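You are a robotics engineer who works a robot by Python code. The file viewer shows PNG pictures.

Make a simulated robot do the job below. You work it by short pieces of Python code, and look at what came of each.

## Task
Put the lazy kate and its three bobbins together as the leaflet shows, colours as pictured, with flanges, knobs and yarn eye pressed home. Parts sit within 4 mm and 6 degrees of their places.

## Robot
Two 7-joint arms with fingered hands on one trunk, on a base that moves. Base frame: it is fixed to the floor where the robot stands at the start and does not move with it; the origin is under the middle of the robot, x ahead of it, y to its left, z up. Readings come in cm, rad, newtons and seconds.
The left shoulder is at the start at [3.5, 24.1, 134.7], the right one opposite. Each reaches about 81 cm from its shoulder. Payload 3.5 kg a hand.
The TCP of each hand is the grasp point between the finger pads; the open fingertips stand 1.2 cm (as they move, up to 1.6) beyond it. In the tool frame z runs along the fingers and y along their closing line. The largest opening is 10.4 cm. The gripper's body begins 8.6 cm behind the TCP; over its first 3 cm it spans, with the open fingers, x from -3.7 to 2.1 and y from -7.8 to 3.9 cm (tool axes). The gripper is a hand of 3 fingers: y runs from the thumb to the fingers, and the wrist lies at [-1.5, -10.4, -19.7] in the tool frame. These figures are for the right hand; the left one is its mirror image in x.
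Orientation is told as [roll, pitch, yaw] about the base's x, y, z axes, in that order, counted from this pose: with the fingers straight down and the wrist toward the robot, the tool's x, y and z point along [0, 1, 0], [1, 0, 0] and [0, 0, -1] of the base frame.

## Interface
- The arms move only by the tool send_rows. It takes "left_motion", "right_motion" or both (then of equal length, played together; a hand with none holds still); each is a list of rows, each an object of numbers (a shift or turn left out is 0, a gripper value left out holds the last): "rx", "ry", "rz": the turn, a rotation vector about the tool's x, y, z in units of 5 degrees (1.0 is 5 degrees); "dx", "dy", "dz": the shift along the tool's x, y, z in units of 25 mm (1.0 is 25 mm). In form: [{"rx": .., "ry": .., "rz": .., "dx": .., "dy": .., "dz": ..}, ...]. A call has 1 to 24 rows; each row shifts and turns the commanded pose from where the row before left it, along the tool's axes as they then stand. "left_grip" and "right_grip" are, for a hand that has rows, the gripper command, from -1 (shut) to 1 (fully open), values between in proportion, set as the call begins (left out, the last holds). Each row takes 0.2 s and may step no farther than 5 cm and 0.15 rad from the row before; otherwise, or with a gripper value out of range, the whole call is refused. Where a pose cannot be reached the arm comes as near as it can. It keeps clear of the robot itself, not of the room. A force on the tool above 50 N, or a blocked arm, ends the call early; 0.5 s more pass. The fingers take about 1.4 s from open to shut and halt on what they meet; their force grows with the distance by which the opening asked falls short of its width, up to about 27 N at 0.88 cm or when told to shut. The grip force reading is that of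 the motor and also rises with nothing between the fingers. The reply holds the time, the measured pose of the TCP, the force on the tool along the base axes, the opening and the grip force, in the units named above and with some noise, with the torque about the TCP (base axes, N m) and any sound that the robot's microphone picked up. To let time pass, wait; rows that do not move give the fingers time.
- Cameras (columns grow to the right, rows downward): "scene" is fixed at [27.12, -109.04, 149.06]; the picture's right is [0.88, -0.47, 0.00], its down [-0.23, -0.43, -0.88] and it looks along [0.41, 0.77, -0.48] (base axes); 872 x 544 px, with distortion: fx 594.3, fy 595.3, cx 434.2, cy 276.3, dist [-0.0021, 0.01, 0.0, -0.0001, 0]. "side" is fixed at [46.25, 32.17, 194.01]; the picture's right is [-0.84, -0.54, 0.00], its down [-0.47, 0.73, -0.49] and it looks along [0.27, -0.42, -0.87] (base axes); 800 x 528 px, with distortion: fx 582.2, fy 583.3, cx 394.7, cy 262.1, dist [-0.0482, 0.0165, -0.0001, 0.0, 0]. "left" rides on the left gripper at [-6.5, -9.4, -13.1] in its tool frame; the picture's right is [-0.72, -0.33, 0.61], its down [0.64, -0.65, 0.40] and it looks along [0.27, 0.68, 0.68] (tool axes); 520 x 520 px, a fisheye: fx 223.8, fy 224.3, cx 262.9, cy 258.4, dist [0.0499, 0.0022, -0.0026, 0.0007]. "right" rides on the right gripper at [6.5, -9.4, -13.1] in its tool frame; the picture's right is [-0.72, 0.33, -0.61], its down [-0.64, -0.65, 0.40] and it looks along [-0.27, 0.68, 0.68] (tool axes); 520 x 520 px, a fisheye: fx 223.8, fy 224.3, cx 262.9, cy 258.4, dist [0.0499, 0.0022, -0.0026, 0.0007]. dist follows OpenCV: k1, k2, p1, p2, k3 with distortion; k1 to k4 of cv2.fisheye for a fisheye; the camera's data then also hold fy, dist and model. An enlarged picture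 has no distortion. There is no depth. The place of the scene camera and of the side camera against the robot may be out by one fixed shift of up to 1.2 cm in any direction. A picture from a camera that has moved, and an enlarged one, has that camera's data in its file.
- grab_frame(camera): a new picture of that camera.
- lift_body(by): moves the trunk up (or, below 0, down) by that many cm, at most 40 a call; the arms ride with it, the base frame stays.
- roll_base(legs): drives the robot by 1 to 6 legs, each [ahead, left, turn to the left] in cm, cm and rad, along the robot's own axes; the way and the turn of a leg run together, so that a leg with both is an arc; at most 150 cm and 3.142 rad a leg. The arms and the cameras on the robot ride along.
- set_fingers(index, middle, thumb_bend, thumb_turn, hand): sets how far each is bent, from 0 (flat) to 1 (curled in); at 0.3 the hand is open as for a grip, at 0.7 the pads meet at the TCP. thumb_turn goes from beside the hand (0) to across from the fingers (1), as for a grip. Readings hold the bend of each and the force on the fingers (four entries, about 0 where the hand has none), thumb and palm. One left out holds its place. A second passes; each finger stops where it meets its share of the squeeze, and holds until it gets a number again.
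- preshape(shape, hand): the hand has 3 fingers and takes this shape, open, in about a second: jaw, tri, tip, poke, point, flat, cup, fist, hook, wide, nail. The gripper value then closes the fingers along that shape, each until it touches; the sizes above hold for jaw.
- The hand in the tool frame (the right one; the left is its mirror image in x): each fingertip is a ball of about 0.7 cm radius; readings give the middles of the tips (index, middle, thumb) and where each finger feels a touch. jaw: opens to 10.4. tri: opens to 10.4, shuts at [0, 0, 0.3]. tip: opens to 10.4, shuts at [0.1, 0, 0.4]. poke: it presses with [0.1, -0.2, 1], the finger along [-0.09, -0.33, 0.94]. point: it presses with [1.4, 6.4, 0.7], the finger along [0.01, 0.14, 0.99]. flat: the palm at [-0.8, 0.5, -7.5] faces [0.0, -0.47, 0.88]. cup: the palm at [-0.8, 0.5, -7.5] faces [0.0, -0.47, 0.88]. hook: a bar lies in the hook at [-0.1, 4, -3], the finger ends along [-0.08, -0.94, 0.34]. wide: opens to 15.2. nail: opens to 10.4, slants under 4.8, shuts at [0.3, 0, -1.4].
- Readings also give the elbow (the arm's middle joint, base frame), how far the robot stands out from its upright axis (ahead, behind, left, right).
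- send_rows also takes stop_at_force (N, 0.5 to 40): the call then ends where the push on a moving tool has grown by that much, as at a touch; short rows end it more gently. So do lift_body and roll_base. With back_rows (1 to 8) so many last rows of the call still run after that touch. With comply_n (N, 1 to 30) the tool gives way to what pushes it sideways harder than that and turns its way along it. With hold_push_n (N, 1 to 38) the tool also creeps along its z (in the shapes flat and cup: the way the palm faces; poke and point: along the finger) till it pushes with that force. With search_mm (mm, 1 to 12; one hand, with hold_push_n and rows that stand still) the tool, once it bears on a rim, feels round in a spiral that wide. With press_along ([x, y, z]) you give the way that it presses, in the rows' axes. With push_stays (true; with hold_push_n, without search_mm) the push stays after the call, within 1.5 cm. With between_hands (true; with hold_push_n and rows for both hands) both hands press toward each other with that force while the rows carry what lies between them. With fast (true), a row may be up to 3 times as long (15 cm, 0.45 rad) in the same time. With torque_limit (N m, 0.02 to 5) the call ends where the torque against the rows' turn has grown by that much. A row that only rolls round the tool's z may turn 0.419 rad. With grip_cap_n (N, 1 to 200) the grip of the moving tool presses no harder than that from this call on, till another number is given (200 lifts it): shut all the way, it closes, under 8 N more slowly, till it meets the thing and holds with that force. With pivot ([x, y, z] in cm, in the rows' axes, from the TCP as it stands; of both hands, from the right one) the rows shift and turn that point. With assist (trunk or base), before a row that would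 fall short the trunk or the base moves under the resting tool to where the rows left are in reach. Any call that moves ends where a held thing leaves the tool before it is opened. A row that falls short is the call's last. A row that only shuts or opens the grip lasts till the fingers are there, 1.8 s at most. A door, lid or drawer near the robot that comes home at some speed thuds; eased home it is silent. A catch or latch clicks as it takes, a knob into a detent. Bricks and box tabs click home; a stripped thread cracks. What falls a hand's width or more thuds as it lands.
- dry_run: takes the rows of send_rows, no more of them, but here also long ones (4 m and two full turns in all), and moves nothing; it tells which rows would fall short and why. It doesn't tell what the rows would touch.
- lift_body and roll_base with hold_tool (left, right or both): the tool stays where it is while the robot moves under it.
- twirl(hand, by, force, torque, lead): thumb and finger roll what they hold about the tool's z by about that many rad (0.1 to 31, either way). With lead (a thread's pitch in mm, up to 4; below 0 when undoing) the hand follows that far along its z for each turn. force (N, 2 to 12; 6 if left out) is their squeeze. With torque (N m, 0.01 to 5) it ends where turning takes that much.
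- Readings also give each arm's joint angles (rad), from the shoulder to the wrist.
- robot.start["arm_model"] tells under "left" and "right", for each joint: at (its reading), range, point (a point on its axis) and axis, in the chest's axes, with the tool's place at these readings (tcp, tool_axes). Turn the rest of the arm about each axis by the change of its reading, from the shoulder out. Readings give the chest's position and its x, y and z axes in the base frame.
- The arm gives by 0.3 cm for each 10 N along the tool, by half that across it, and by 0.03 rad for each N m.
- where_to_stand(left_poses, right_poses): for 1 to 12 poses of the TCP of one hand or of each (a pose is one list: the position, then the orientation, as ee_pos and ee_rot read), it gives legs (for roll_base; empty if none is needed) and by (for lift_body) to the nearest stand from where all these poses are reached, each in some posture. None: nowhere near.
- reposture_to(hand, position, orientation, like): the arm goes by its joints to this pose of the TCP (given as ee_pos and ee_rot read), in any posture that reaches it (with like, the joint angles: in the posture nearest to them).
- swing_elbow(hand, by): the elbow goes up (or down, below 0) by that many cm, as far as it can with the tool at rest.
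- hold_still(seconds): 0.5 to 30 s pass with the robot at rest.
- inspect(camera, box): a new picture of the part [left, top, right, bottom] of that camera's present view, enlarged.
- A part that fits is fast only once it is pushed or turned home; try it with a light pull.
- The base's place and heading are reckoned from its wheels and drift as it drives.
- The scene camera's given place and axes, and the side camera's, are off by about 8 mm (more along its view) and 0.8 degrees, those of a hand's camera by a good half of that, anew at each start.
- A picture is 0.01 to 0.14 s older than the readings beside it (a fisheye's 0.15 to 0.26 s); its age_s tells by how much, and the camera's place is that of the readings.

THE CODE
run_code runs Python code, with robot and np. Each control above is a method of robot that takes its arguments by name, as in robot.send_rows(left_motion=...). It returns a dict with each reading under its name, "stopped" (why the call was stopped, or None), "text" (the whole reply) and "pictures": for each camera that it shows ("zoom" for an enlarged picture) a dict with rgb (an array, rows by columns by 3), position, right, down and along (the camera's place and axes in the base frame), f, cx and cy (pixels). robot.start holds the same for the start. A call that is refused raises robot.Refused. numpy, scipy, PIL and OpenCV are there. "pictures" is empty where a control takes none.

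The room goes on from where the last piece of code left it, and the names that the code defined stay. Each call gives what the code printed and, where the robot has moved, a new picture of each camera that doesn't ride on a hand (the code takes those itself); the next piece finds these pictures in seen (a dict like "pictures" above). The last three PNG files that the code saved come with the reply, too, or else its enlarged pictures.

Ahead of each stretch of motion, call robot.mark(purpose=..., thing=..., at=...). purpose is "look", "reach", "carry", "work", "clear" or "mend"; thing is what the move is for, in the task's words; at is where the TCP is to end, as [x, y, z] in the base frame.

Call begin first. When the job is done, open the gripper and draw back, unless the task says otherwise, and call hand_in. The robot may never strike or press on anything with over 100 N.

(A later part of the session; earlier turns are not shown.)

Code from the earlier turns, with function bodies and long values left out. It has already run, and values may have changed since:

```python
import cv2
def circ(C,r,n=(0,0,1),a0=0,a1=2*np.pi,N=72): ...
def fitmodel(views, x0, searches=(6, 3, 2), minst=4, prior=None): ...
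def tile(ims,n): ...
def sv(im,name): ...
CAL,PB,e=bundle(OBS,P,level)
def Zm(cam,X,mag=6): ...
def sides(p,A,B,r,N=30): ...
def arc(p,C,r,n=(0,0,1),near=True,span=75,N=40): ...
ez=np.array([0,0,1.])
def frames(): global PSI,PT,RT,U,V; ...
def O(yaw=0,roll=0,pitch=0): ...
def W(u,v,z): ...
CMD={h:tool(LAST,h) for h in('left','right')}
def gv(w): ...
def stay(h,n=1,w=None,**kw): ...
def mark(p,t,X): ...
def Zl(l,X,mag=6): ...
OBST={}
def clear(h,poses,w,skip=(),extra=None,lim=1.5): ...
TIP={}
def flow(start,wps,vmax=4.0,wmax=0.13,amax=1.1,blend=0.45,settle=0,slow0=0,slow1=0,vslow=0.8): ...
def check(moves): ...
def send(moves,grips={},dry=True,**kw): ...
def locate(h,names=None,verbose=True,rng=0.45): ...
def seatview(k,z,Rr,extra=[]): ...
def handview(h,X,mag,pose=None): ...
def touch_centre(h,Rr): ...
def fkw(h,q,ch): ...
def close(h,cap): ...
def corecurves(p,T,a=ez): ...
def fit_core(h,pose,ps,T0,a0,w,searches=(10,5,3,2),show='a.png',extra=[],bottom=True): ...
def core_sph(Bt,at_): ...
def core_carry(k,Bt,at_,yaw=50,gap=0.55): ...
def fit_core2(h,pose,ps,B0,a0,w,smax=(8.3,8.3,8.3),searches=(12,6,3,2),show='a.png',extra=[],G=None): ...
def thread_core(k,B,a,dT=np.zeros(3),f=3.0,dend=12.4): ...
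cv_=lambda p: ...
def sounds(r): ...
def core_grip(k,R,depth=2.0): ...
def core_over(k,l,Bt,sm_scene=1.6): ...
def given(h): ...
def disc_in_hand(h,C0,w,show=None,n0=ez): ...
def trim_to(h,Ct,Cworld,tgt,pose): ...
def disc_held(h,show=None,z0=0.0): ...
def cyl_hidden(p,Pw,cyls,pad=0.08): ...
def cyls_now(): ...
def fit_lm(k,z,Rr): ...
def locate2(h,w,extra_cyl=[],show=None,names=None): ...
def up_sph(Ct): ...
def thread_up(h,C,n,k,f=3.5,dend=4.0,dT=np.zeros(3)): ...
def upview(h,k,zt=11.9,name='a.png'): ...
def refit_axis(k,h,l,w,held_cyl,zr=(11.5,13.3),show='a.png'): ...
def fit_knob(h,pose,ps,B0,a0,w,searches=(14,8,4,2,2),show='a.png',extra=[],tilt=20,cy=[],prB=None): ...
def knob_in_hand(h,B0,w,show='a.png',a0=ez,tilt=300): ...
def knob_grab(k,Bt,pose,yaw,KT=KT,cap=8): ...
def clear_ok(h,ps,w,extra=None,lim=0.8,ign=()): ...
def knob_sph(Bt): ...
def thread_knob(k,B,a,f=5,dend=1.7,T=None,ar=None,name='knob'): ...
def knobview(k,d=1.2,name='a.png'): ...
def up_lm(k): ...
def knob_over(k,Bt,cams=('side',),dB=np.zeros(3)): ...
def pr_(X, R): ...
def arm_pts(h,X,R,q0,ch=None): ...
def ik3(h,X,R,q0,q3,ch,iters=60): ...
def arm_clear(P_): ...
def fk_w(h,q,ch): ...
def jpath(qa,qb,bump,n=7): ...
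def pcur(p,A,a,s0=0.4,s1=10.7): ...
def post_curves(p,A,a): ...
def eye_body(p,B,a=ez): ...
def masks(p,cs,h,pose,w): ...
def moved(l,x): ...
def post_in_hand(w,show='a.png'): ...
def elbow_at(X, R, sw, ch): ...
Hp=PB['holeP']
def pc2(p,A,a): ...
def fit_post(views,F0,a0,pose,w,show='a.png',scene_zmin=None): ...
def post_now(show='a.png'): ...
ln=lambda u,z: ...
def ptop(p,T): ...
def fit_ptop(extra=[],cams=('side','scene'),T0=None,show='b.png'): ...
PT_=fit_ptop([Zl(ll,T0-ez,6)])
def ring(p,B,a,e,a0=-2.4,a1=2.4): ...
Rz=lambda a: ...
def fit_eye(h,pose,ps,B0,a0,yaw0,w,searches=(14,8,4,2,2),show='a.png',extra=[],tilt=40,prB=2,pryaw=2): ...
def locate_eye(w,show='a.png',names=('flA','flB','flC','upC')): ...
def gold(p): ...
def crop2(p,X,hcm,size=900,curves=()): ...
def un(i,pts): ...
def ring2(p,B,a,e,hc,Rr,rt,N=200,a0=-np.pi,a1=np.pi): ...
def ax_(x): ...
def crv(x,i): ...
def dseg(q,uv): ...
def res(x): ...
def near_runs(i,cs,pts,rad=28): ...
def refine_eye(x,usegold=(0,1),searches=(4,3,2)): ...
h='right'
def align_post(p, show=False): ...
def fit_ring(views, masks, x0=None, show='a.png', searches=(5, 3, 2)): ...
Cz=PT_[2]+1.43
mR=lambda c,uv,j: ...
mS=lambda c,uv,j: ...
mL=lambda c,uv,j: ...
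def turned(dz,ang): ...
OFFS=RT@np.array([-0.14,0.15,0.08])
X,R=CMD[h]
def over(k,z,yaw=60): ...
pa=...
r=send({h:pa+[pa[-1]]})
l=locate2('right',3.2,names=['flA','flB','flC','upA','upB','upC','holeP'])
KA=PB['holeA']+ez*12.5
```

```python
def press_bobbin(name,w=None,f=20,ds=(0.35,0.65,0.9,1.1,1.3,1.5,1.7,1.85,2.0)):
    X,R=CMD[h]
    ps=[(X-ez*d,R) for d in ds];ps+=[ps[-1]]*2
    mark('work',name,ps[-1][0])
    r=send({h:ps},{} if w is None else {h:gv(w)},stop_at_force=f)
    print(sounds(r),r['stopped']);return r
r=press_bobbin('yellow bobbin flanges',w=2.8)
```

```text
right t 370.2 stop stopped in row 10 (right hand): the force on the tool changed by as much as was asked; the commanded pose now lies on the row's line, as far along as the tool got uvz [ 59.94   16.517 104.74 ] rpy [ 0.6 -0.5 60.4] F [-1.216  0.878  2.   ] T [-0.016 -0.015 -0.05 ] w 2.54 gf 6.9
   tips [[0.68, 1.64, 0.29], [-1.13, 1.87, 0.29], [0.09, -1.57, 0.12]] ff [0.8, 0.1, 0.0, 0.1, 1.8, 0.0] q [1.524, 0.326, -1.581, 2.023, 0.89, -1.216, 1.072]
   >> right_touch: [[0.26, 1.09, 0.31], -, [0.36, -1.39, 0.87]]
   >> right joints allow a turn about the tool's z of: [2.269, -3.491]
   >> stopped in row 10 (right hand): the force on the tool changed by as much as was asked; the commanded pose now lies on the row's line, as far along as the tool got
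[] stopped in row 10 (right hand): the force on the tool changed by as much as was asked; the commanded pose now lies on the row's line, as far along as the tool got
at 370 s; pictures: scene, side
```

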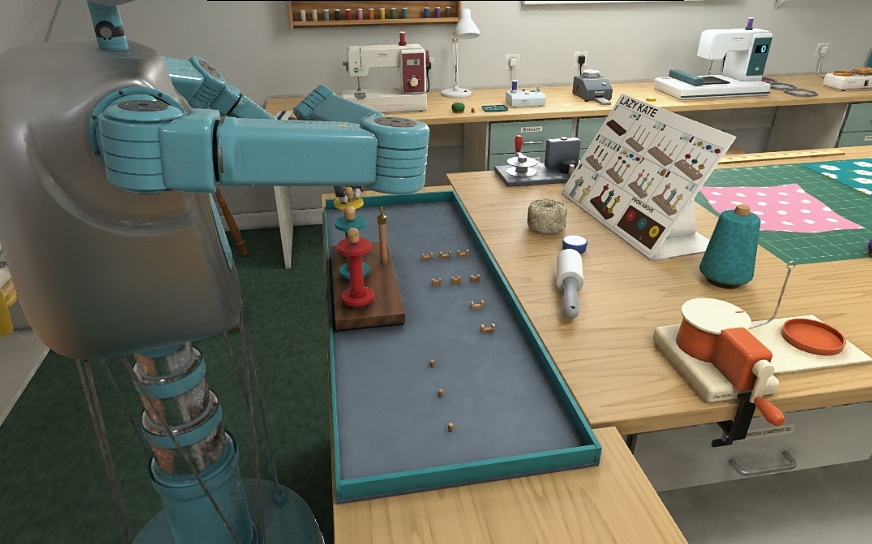

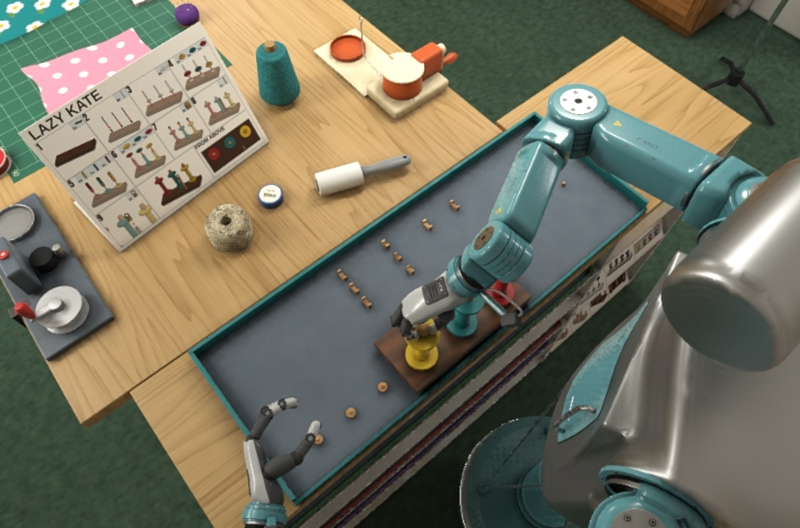

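```python
import linecache,re
ks=sorted([k for k in linecache.cache if re.fullmatch(r'code\d+',k)],key=lambda s:int(s[4:]))
print(len(ks),ks[:2],ks[-2:])
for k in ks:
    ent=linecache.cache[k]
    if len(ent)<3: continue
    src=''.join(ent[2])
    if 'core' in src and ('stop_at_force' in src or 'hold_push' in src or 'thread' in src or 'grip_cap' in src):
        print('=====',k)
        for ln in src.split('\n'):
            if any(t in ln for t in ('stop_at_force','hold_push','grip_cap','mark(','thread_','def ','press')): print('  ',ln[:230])
```

```text
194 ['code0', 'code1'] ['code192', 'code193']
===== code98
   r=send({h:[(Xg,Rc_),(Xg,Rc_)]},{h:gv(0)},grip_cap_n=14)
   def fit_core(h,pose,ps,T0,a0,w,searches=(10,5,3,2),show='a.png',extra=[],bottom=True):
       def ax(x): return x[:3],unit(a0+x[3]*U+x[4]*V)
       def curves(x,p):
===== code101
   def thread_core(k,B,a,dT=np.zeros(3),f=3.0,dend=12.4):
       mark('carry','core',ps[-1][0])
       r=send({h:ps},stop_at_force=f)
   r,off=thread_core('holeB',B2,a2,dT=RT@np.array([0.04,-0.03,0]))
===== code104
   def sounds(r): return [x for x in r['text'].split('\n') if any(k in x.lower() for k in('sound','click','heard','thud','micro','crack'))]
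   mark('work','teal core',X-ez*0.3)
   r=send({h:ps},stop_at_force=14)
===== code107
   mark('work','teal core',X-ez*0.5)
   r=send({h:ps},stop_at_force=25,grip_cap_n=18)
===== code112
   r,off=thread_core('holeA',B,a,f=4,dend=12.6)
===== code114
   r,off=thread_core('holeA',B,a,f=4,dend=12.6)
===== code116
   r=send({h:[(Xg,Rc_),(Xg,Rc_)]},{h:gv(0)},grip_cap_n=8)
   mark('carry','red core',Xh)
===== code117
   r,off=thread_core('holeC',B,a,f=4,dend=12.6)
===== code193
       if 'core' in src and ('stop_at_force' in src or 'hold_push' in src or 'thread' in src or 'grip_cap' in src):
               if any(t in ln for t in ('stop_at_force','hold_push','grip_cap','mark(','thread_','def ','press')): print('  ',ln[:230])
at 370 s; pictures: none, as the robot has not moved
```

```python
X,R=CMD[h]
X1=X+ez*0.2
p0=RT.T@X1
wps=[(X1+ez*4.6,R),(W(p0[0]+0.5,p0[1]-6,112.5),O(56,0,0)),(W(63,-20,116),O(35,0,0))]
pb=flow((X1,R),wps,vmax=4.2,slow0=0.8)
print(len(pb));clear(h,[(X1,R)]+pb,4.2)
ok=check({h:[(X1,R)]+pb});print(ok)
if ok:
    mark('clear','yellow bobbin',pb[-1][0])
    r=send({h:[(X1,R)]*2},{h:gv(4.2)})
    if r[h+'_gripper_width']>3.7:
        r=send({h:pb});print(sounds(r))
```

```text
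16
clearance right {'coA': (1.37, 0, [0.0, -2.9, 0.3]), 'upA': (-0.01, 0, [0.0, -2.9, 0.3]), 'knA': (1.01, 0, [0.0, -2.9, 0.3])}
DRY: right hand would fall short: row 11, 12, 13, 14, 15 (row 11: joint 4 at its end (1 is at the shoulder); short by 3.1 cm and 0.035 rad; the last pose is in reach with the trunk moved by -10.0 cm; with assist the robot looks for a place from which the rows are in reach)
right fingertips at the last pose, as now bent (base frame): [[55.6, -36.8, 115.7], [56.3, -38.3, 115.7], [52.8, -38.2, 115.9]]
False
at 370 s; pictures: scene, side
```

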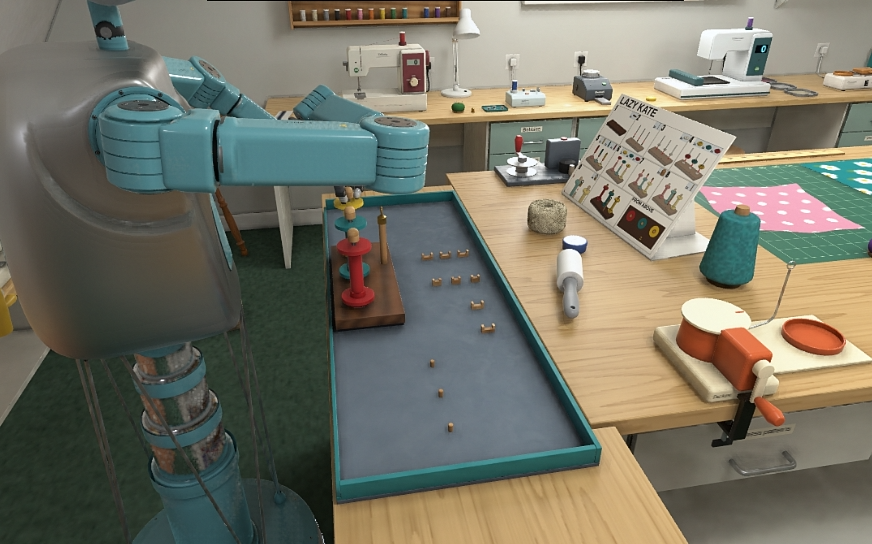

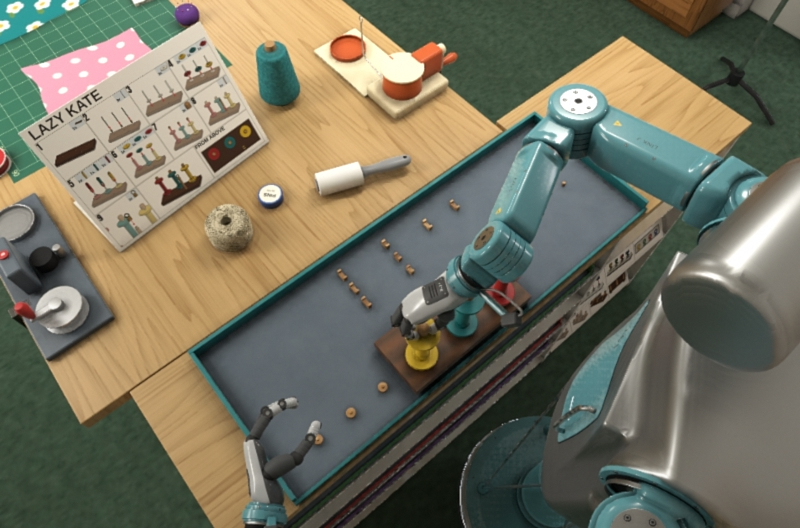

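```python
for end in [(78,-10,114,50),(82,-10,114,50),(82,-2,116,50)]:
    wps=[(X1+ez*4.6,R),(W(p0[0]+4,p0[1]-4,112),O(58,0,0)),(W(*end[:3]),O(end[3],0,0))]
    pb=flow((X1,R),wps,vmax=4.2,slow0=0.8)
    ok=check({h:[(X1,R)]+pb});print(end,len(pb),ok)
    if ok: break
clear(h,[(X1,R)]+pb,4.2);clear(h,pb[5:],4.2)
print(np.array([RT.T@p[0] for p in pb]))
```

```text
(78, -10, 114, 50) 15 True
clearance right {'coA': (1.37, 0, [0.0, -2.9, 0.3]), 'upA': (-0.01, 0, [0.0, -2.9, 0.3]), 'knA': (1.01, 0, [0.0, -2.9, 0.3])}
clearance right {}
[[ 59.94   16.517 105.439]
 [ 59.94   16.517 106.415]
 [ 59.997  16.46  108.267]
 [ 60.666  15.791 109.841]
 [ 62.177  14.28  110.915]
 [ 64.267  11.843 111.928]
 [ 66.417   8.55  112.352]
 [ 68.511   5.197 112.65 ]
 [ 70.605   1.843 112.948]
 [ 72.699  -1.51  113.246]
 [ 74.587  -4.534 113.515]
 [ 76.062  -6.896 113.724]
 [ 77.122  -8.594 113.875]
 [ 77.767  -9.628 113.967]
 [ 78.    -10.    114.   ]]
at 370 s; pictures: scene, side
```

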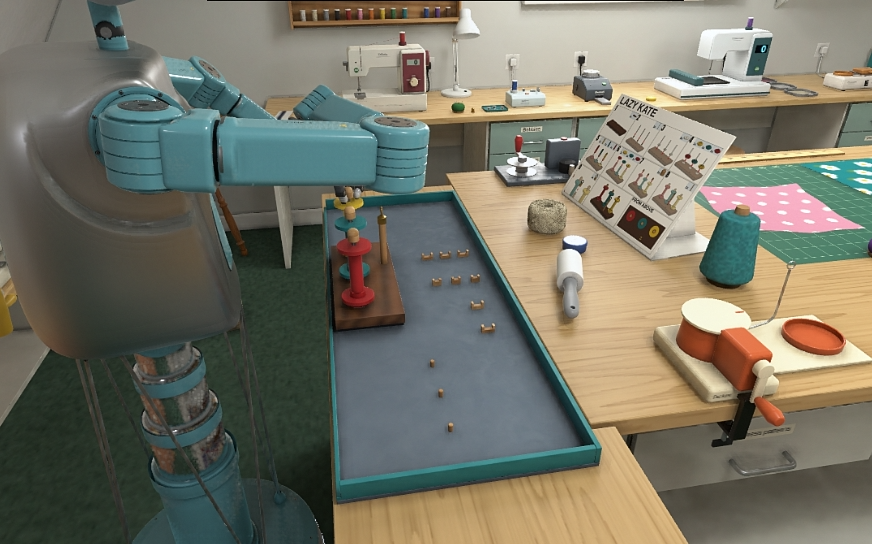

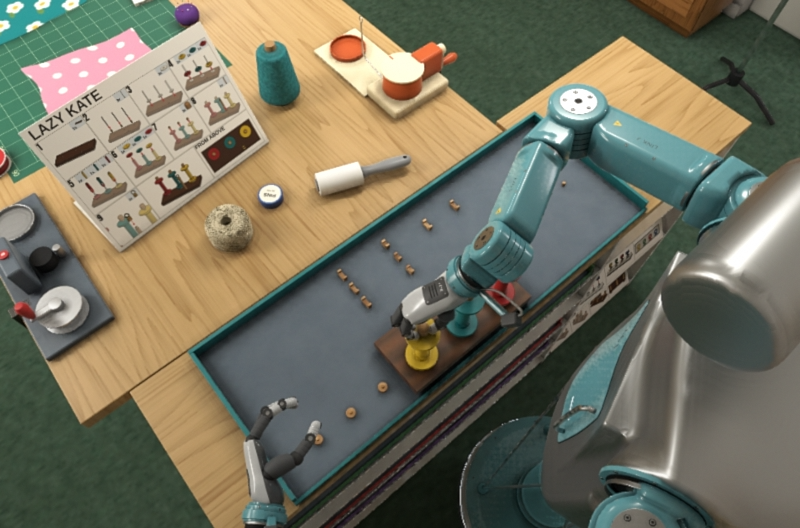

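```python
VW3=[Zm('scene',PT_+ez),Zm('left',PT_+ez)]
mA=lambda c,uv,j:c[:,2]>Cz-0.6
x1=fit_ring(VW3,[mA,mA],searches=(10,6,3,2))
x2=fit_ring(VW3[:1],[mA],show=None,searches=(10,6,3,2))
x2=fit_ring(VW3[1:],[mA],show=None,searches=(10,6,3,2))
```

```text
ring 85.6 centre [ 0.316 -1.018 -0.161] [-0.464 -0.645 -0.038  0.022] (0.22, 170, 0.78)
ring 88.9 centre [-0.006 -0.22   0.132] [ 0.002 -0.002] (0.19, 65, 0.91)
ring 84.4 centre [ 0.704 -1.978 -0.362] [-0.016  0.014] (0.23, 103, 0.81)
at 370 s; pictures: a.png
```

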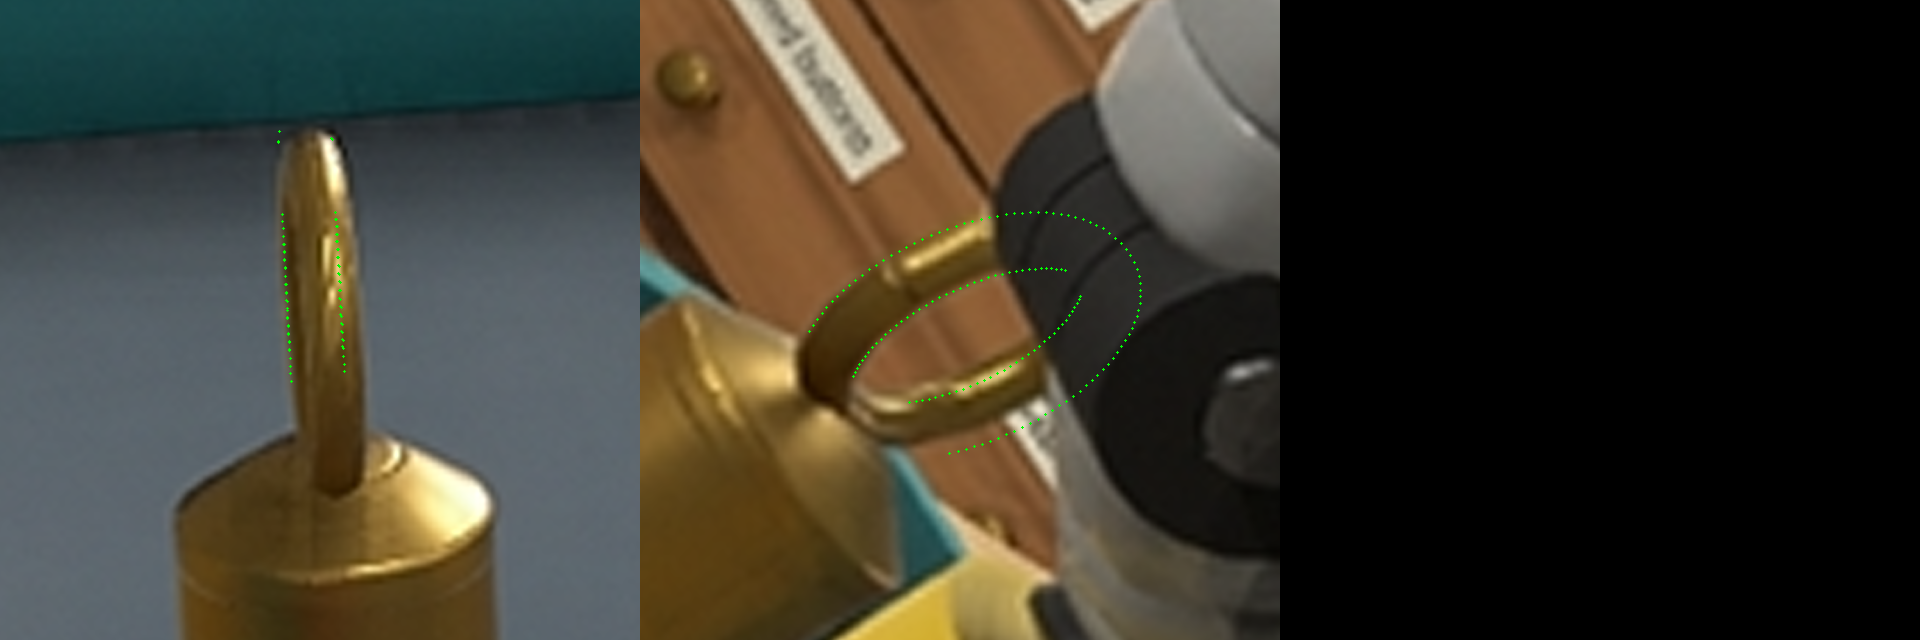

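```python
mark('clear','yellow bobbin',pb[-1][0])
r=send({h:[(X1,R)]*2},{h:gv(4.2)})
if r[h+'_gripper_width']>3.7:
    r=send({h:pb});print(sounds(r))
```

```text
off [-0.054  0.14  -0.02 ] [0. 0. 0.]
right t 371.1 stop None uvz [ 59.886  16.657 104.92 ] rpy [ 0.6 -0.5 60.4] F [-0.333  0.734 -0.3  ] T [0.023 0.028 0.03 ] w 3.47 gf 0.0
   tips [[0.64, 2.34, 0.31], [-1.04, 2.39, 0.29], [-0.07, -2.18, 0.19]] ff [0.0, 0.0, 0.1, 0.0, 0.0, 0.1] q [1.525, 0.326, -1.58, 2.026, 0.89, -1.218, 1.072]
   >> right joints allow a turn about the tool's z of: [2.269, -3.491]
at 371 s; pictures: scene, side
```

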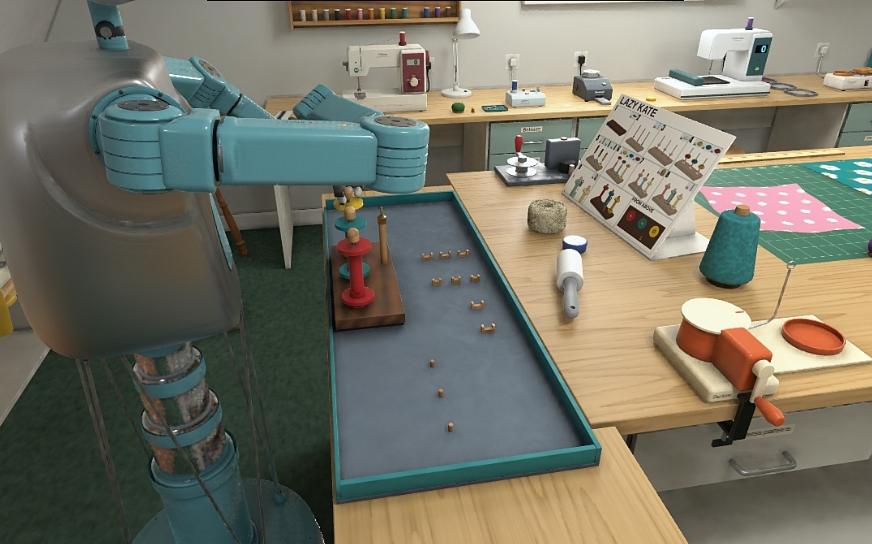

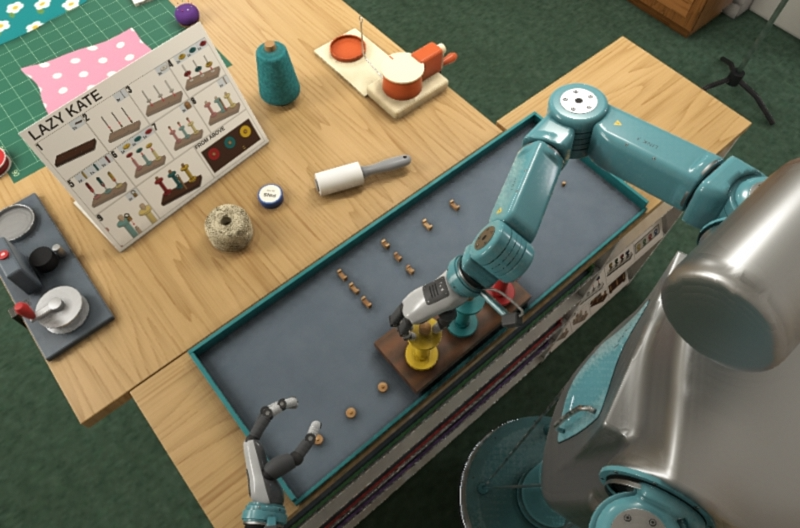

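```python
clear(h,pb[1:],7.0)
mark('clear','yellow bobbin',pb[-1][0])
r=send({h:pb+[pb[-1]]},{h:gv(7.0)});print(sounds(r))
```

```text
clearance right {'upA': (1.26, 0, [0.0, -4.3, 0.2])}
   off [-0.034 -0.044 -0.02 ] [ 2.3 -1.9  1.4]
right t 374.7 stop None uvz [ 77.966 -10.044 113.98 ] rpy [ 0.  -0.2 50.1] F [-0.34   0.418 -0.3  ] T [-0.018  0.026  0.   ] w 6.87 gf 0.1
   tips [[0.62, 4.15, 0.41], [-1.01, 4.21, 0.4], [0.0, -4.31, 0.27]] ff [0.0, 0.1, 0.0, 0.0, 0.0, 0.1] q [1.613, 1.143, -1.347, 1.957, 1.457, -1.129, 0.29]
   >> right joints allow a turn about the tool's z of: [2.967, -2.967]
[]
at 375 s; pictures: scene, side
```

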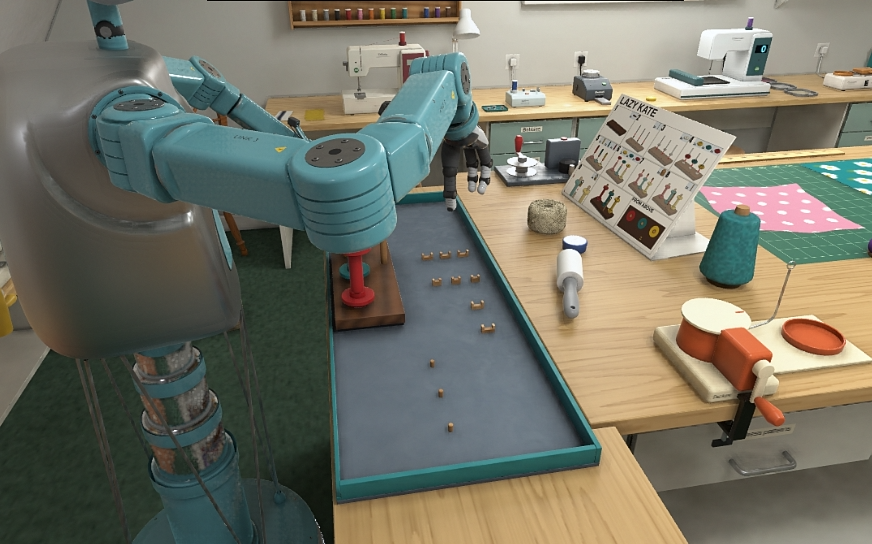

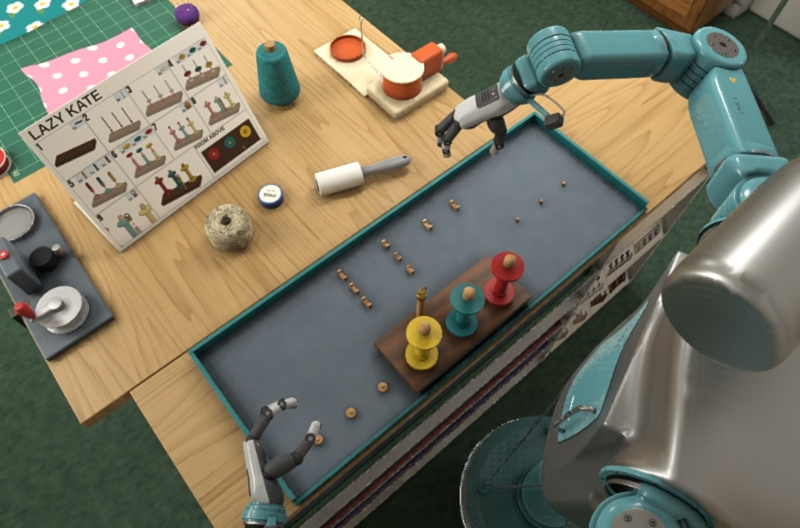

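```python
Cc=PB['holeB']+ez*7+U*2
z1=robot.inspect(camera='side',box=[365,240,545,400])['pictures']['zoom']['rgb']
pl=Zm('left',Cc+V*4,2.2);pr=Zm('right',Cc,1.6)
sv(tile([cv2.resize(z1,None,fx=1.3,fy=1.3,interpolation=cv2.INTER_CUBIC),cv2.resize(pl['rgb'],(686,686)),cv2.resize(pr['rgb'],(686,686))],2),'c.png')
VW3=[Zm('side',PT_+ez),Zm('left',PT_+ez),Zm('right',PT_+ez)]
x1=fit_ring(VW3,[mS,mA,mA],searches=(10,6,3,2))
for p,m in zip(VW3,[mS,mA,mA]): fit_ring([p],[m],show=None,searches=(10,6,3,2))
ims=[]
for k in 'ABC':
    Hk=PB['hole'+k]
    for cam in ('side','right'):
        p=Zm(cam,Hk+ez*8,4)
        cur=[circ(Hk+ez*12.03,3),arc(p,Hk+ez*1.9,2.99,span=110),arc(p,Hk+ez*12.9,1.0,span=85,N=14)]+sides(p,Hk+ez*12.9,Hk+ez*14.2,1.0,8)
        ims.append(crop2(p,Hk+ez*8,7,620,cur)[0])
sv(tile(ims[0::2]+ims[1::2],3),'b.png')
```

```text
ring 88.9 centre [ 0.148 -0.168 -0.172] [-0.015  0.084  0.074 -0.027  0.     0.   ] (0.18, 231, 0.89)
ring 89.0 centre [ 0.098 -0.103 -0.207] [ 0.001 -0.003] (0.17, 96, 0.93)
ring 88.0 centre [ 0.593 -1.308 -0.292] [-0.015  0.008] (0.21, 143, 0.8)
ring 90.0 centre [0. 0. 0.] [0. 0.] (nan, 0, nan)
at 375 s; pictures: a.png, b.png
```

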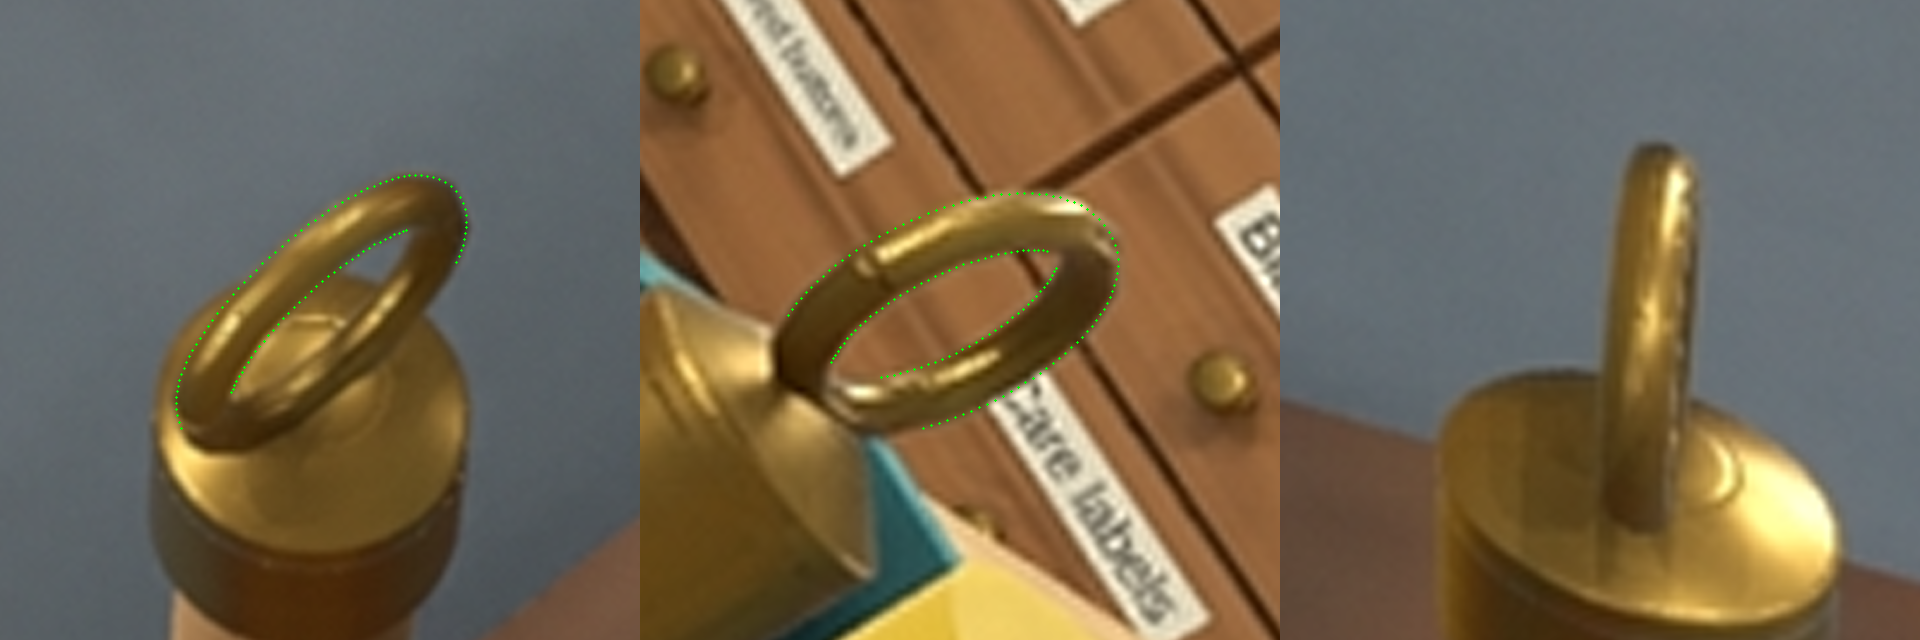

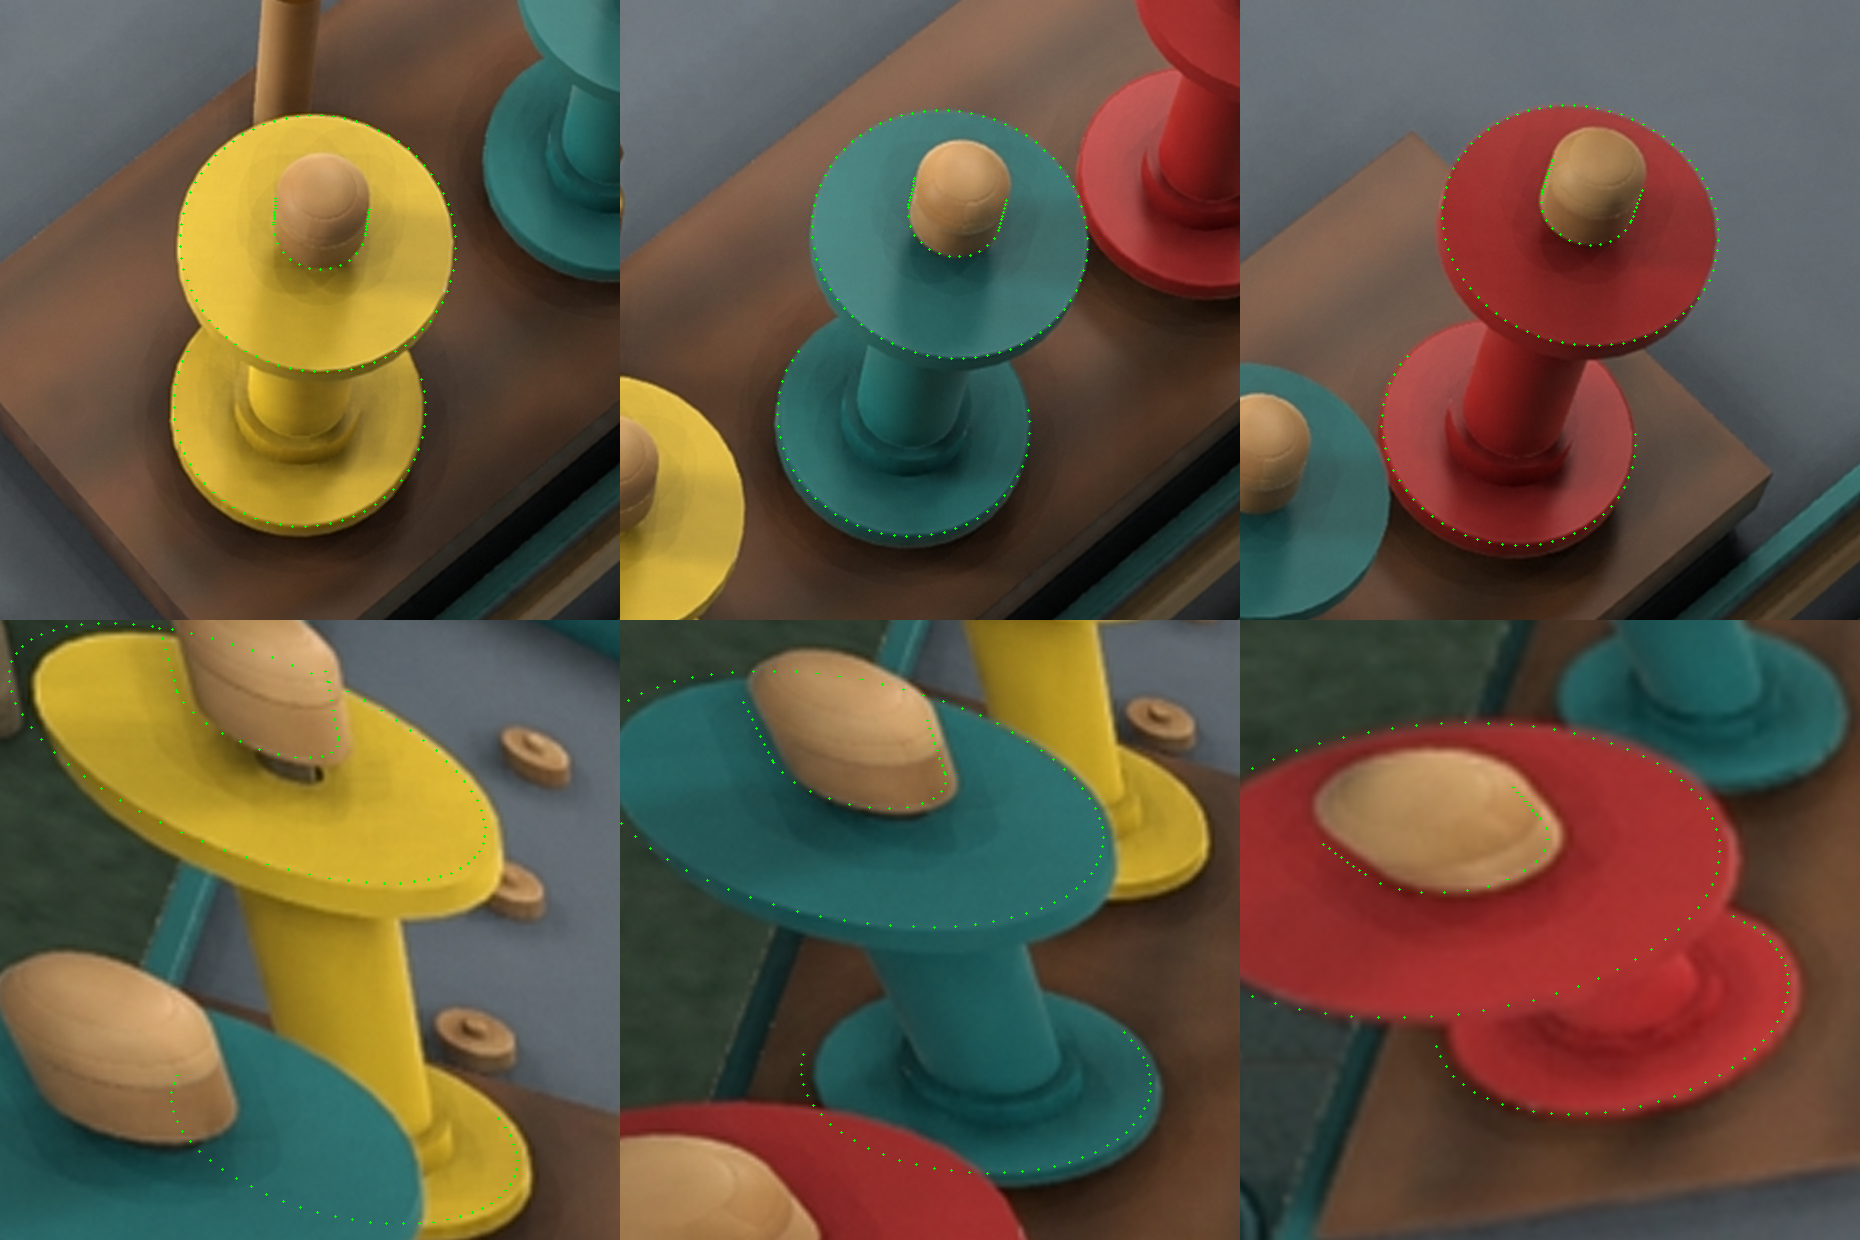

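View c.png

```text
The path c.png is not an absolute path, it should start with `/`. Maybe you meant /c.png?
```

```python
p=Zm('side',Hp+ez*7,4)
Bq=PT_-ez*1.1
cur=sides(p,Hp+ez*3,Hp+ez*8.5,.685,24)+[arc(p,Bq,.89)]+sides(p,Bq,Bq+ez*1.3,.89,6)
def f(x): 
    Bx=Bq+x[0]*U+x[1]*V
    return [arc(p,Bx,.89,span=85)]+sides(p,Bx,Bx+ez*1.2,.89,10)
x,q=fitmodel([(p,f)],[0.,0.],searches=(6,3,2),minst=2.5);print('eye base off its place (u,v) cm',x,q)
sv(np.hstack([crop2(p,Hp+ez*8,4,686,cur)[0],cv2.resize(z1,(1045,686),interpolation=cv2.INTER_CUBIC)]),'a.png')
```

```text
eye base off its place (u,v) cm [ 0.044 -0.034] (0.13, 57, 0.95)
at 375 s; pictures: a.png
```

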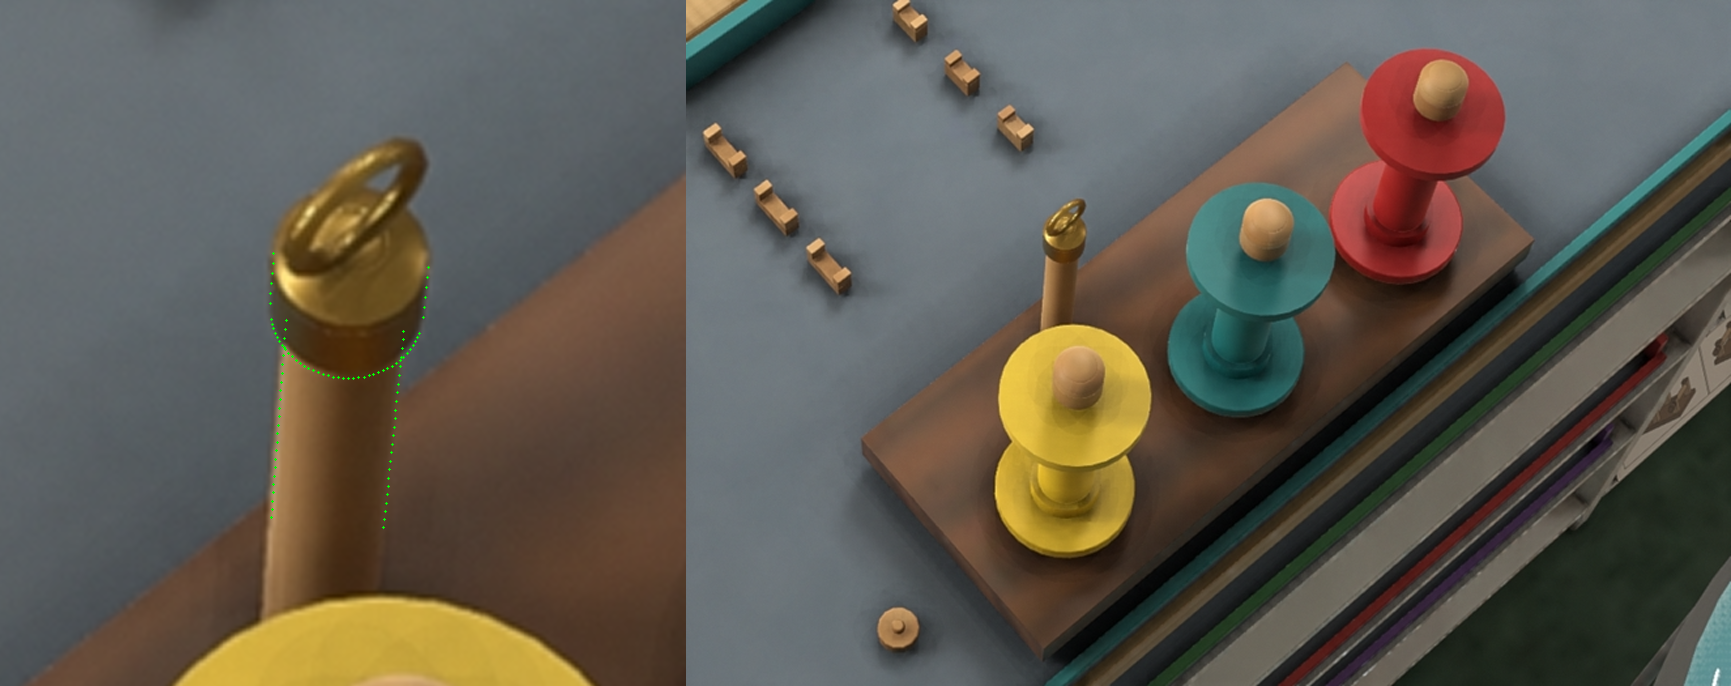

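Request:
hand_in()

```text
Handed in.
```

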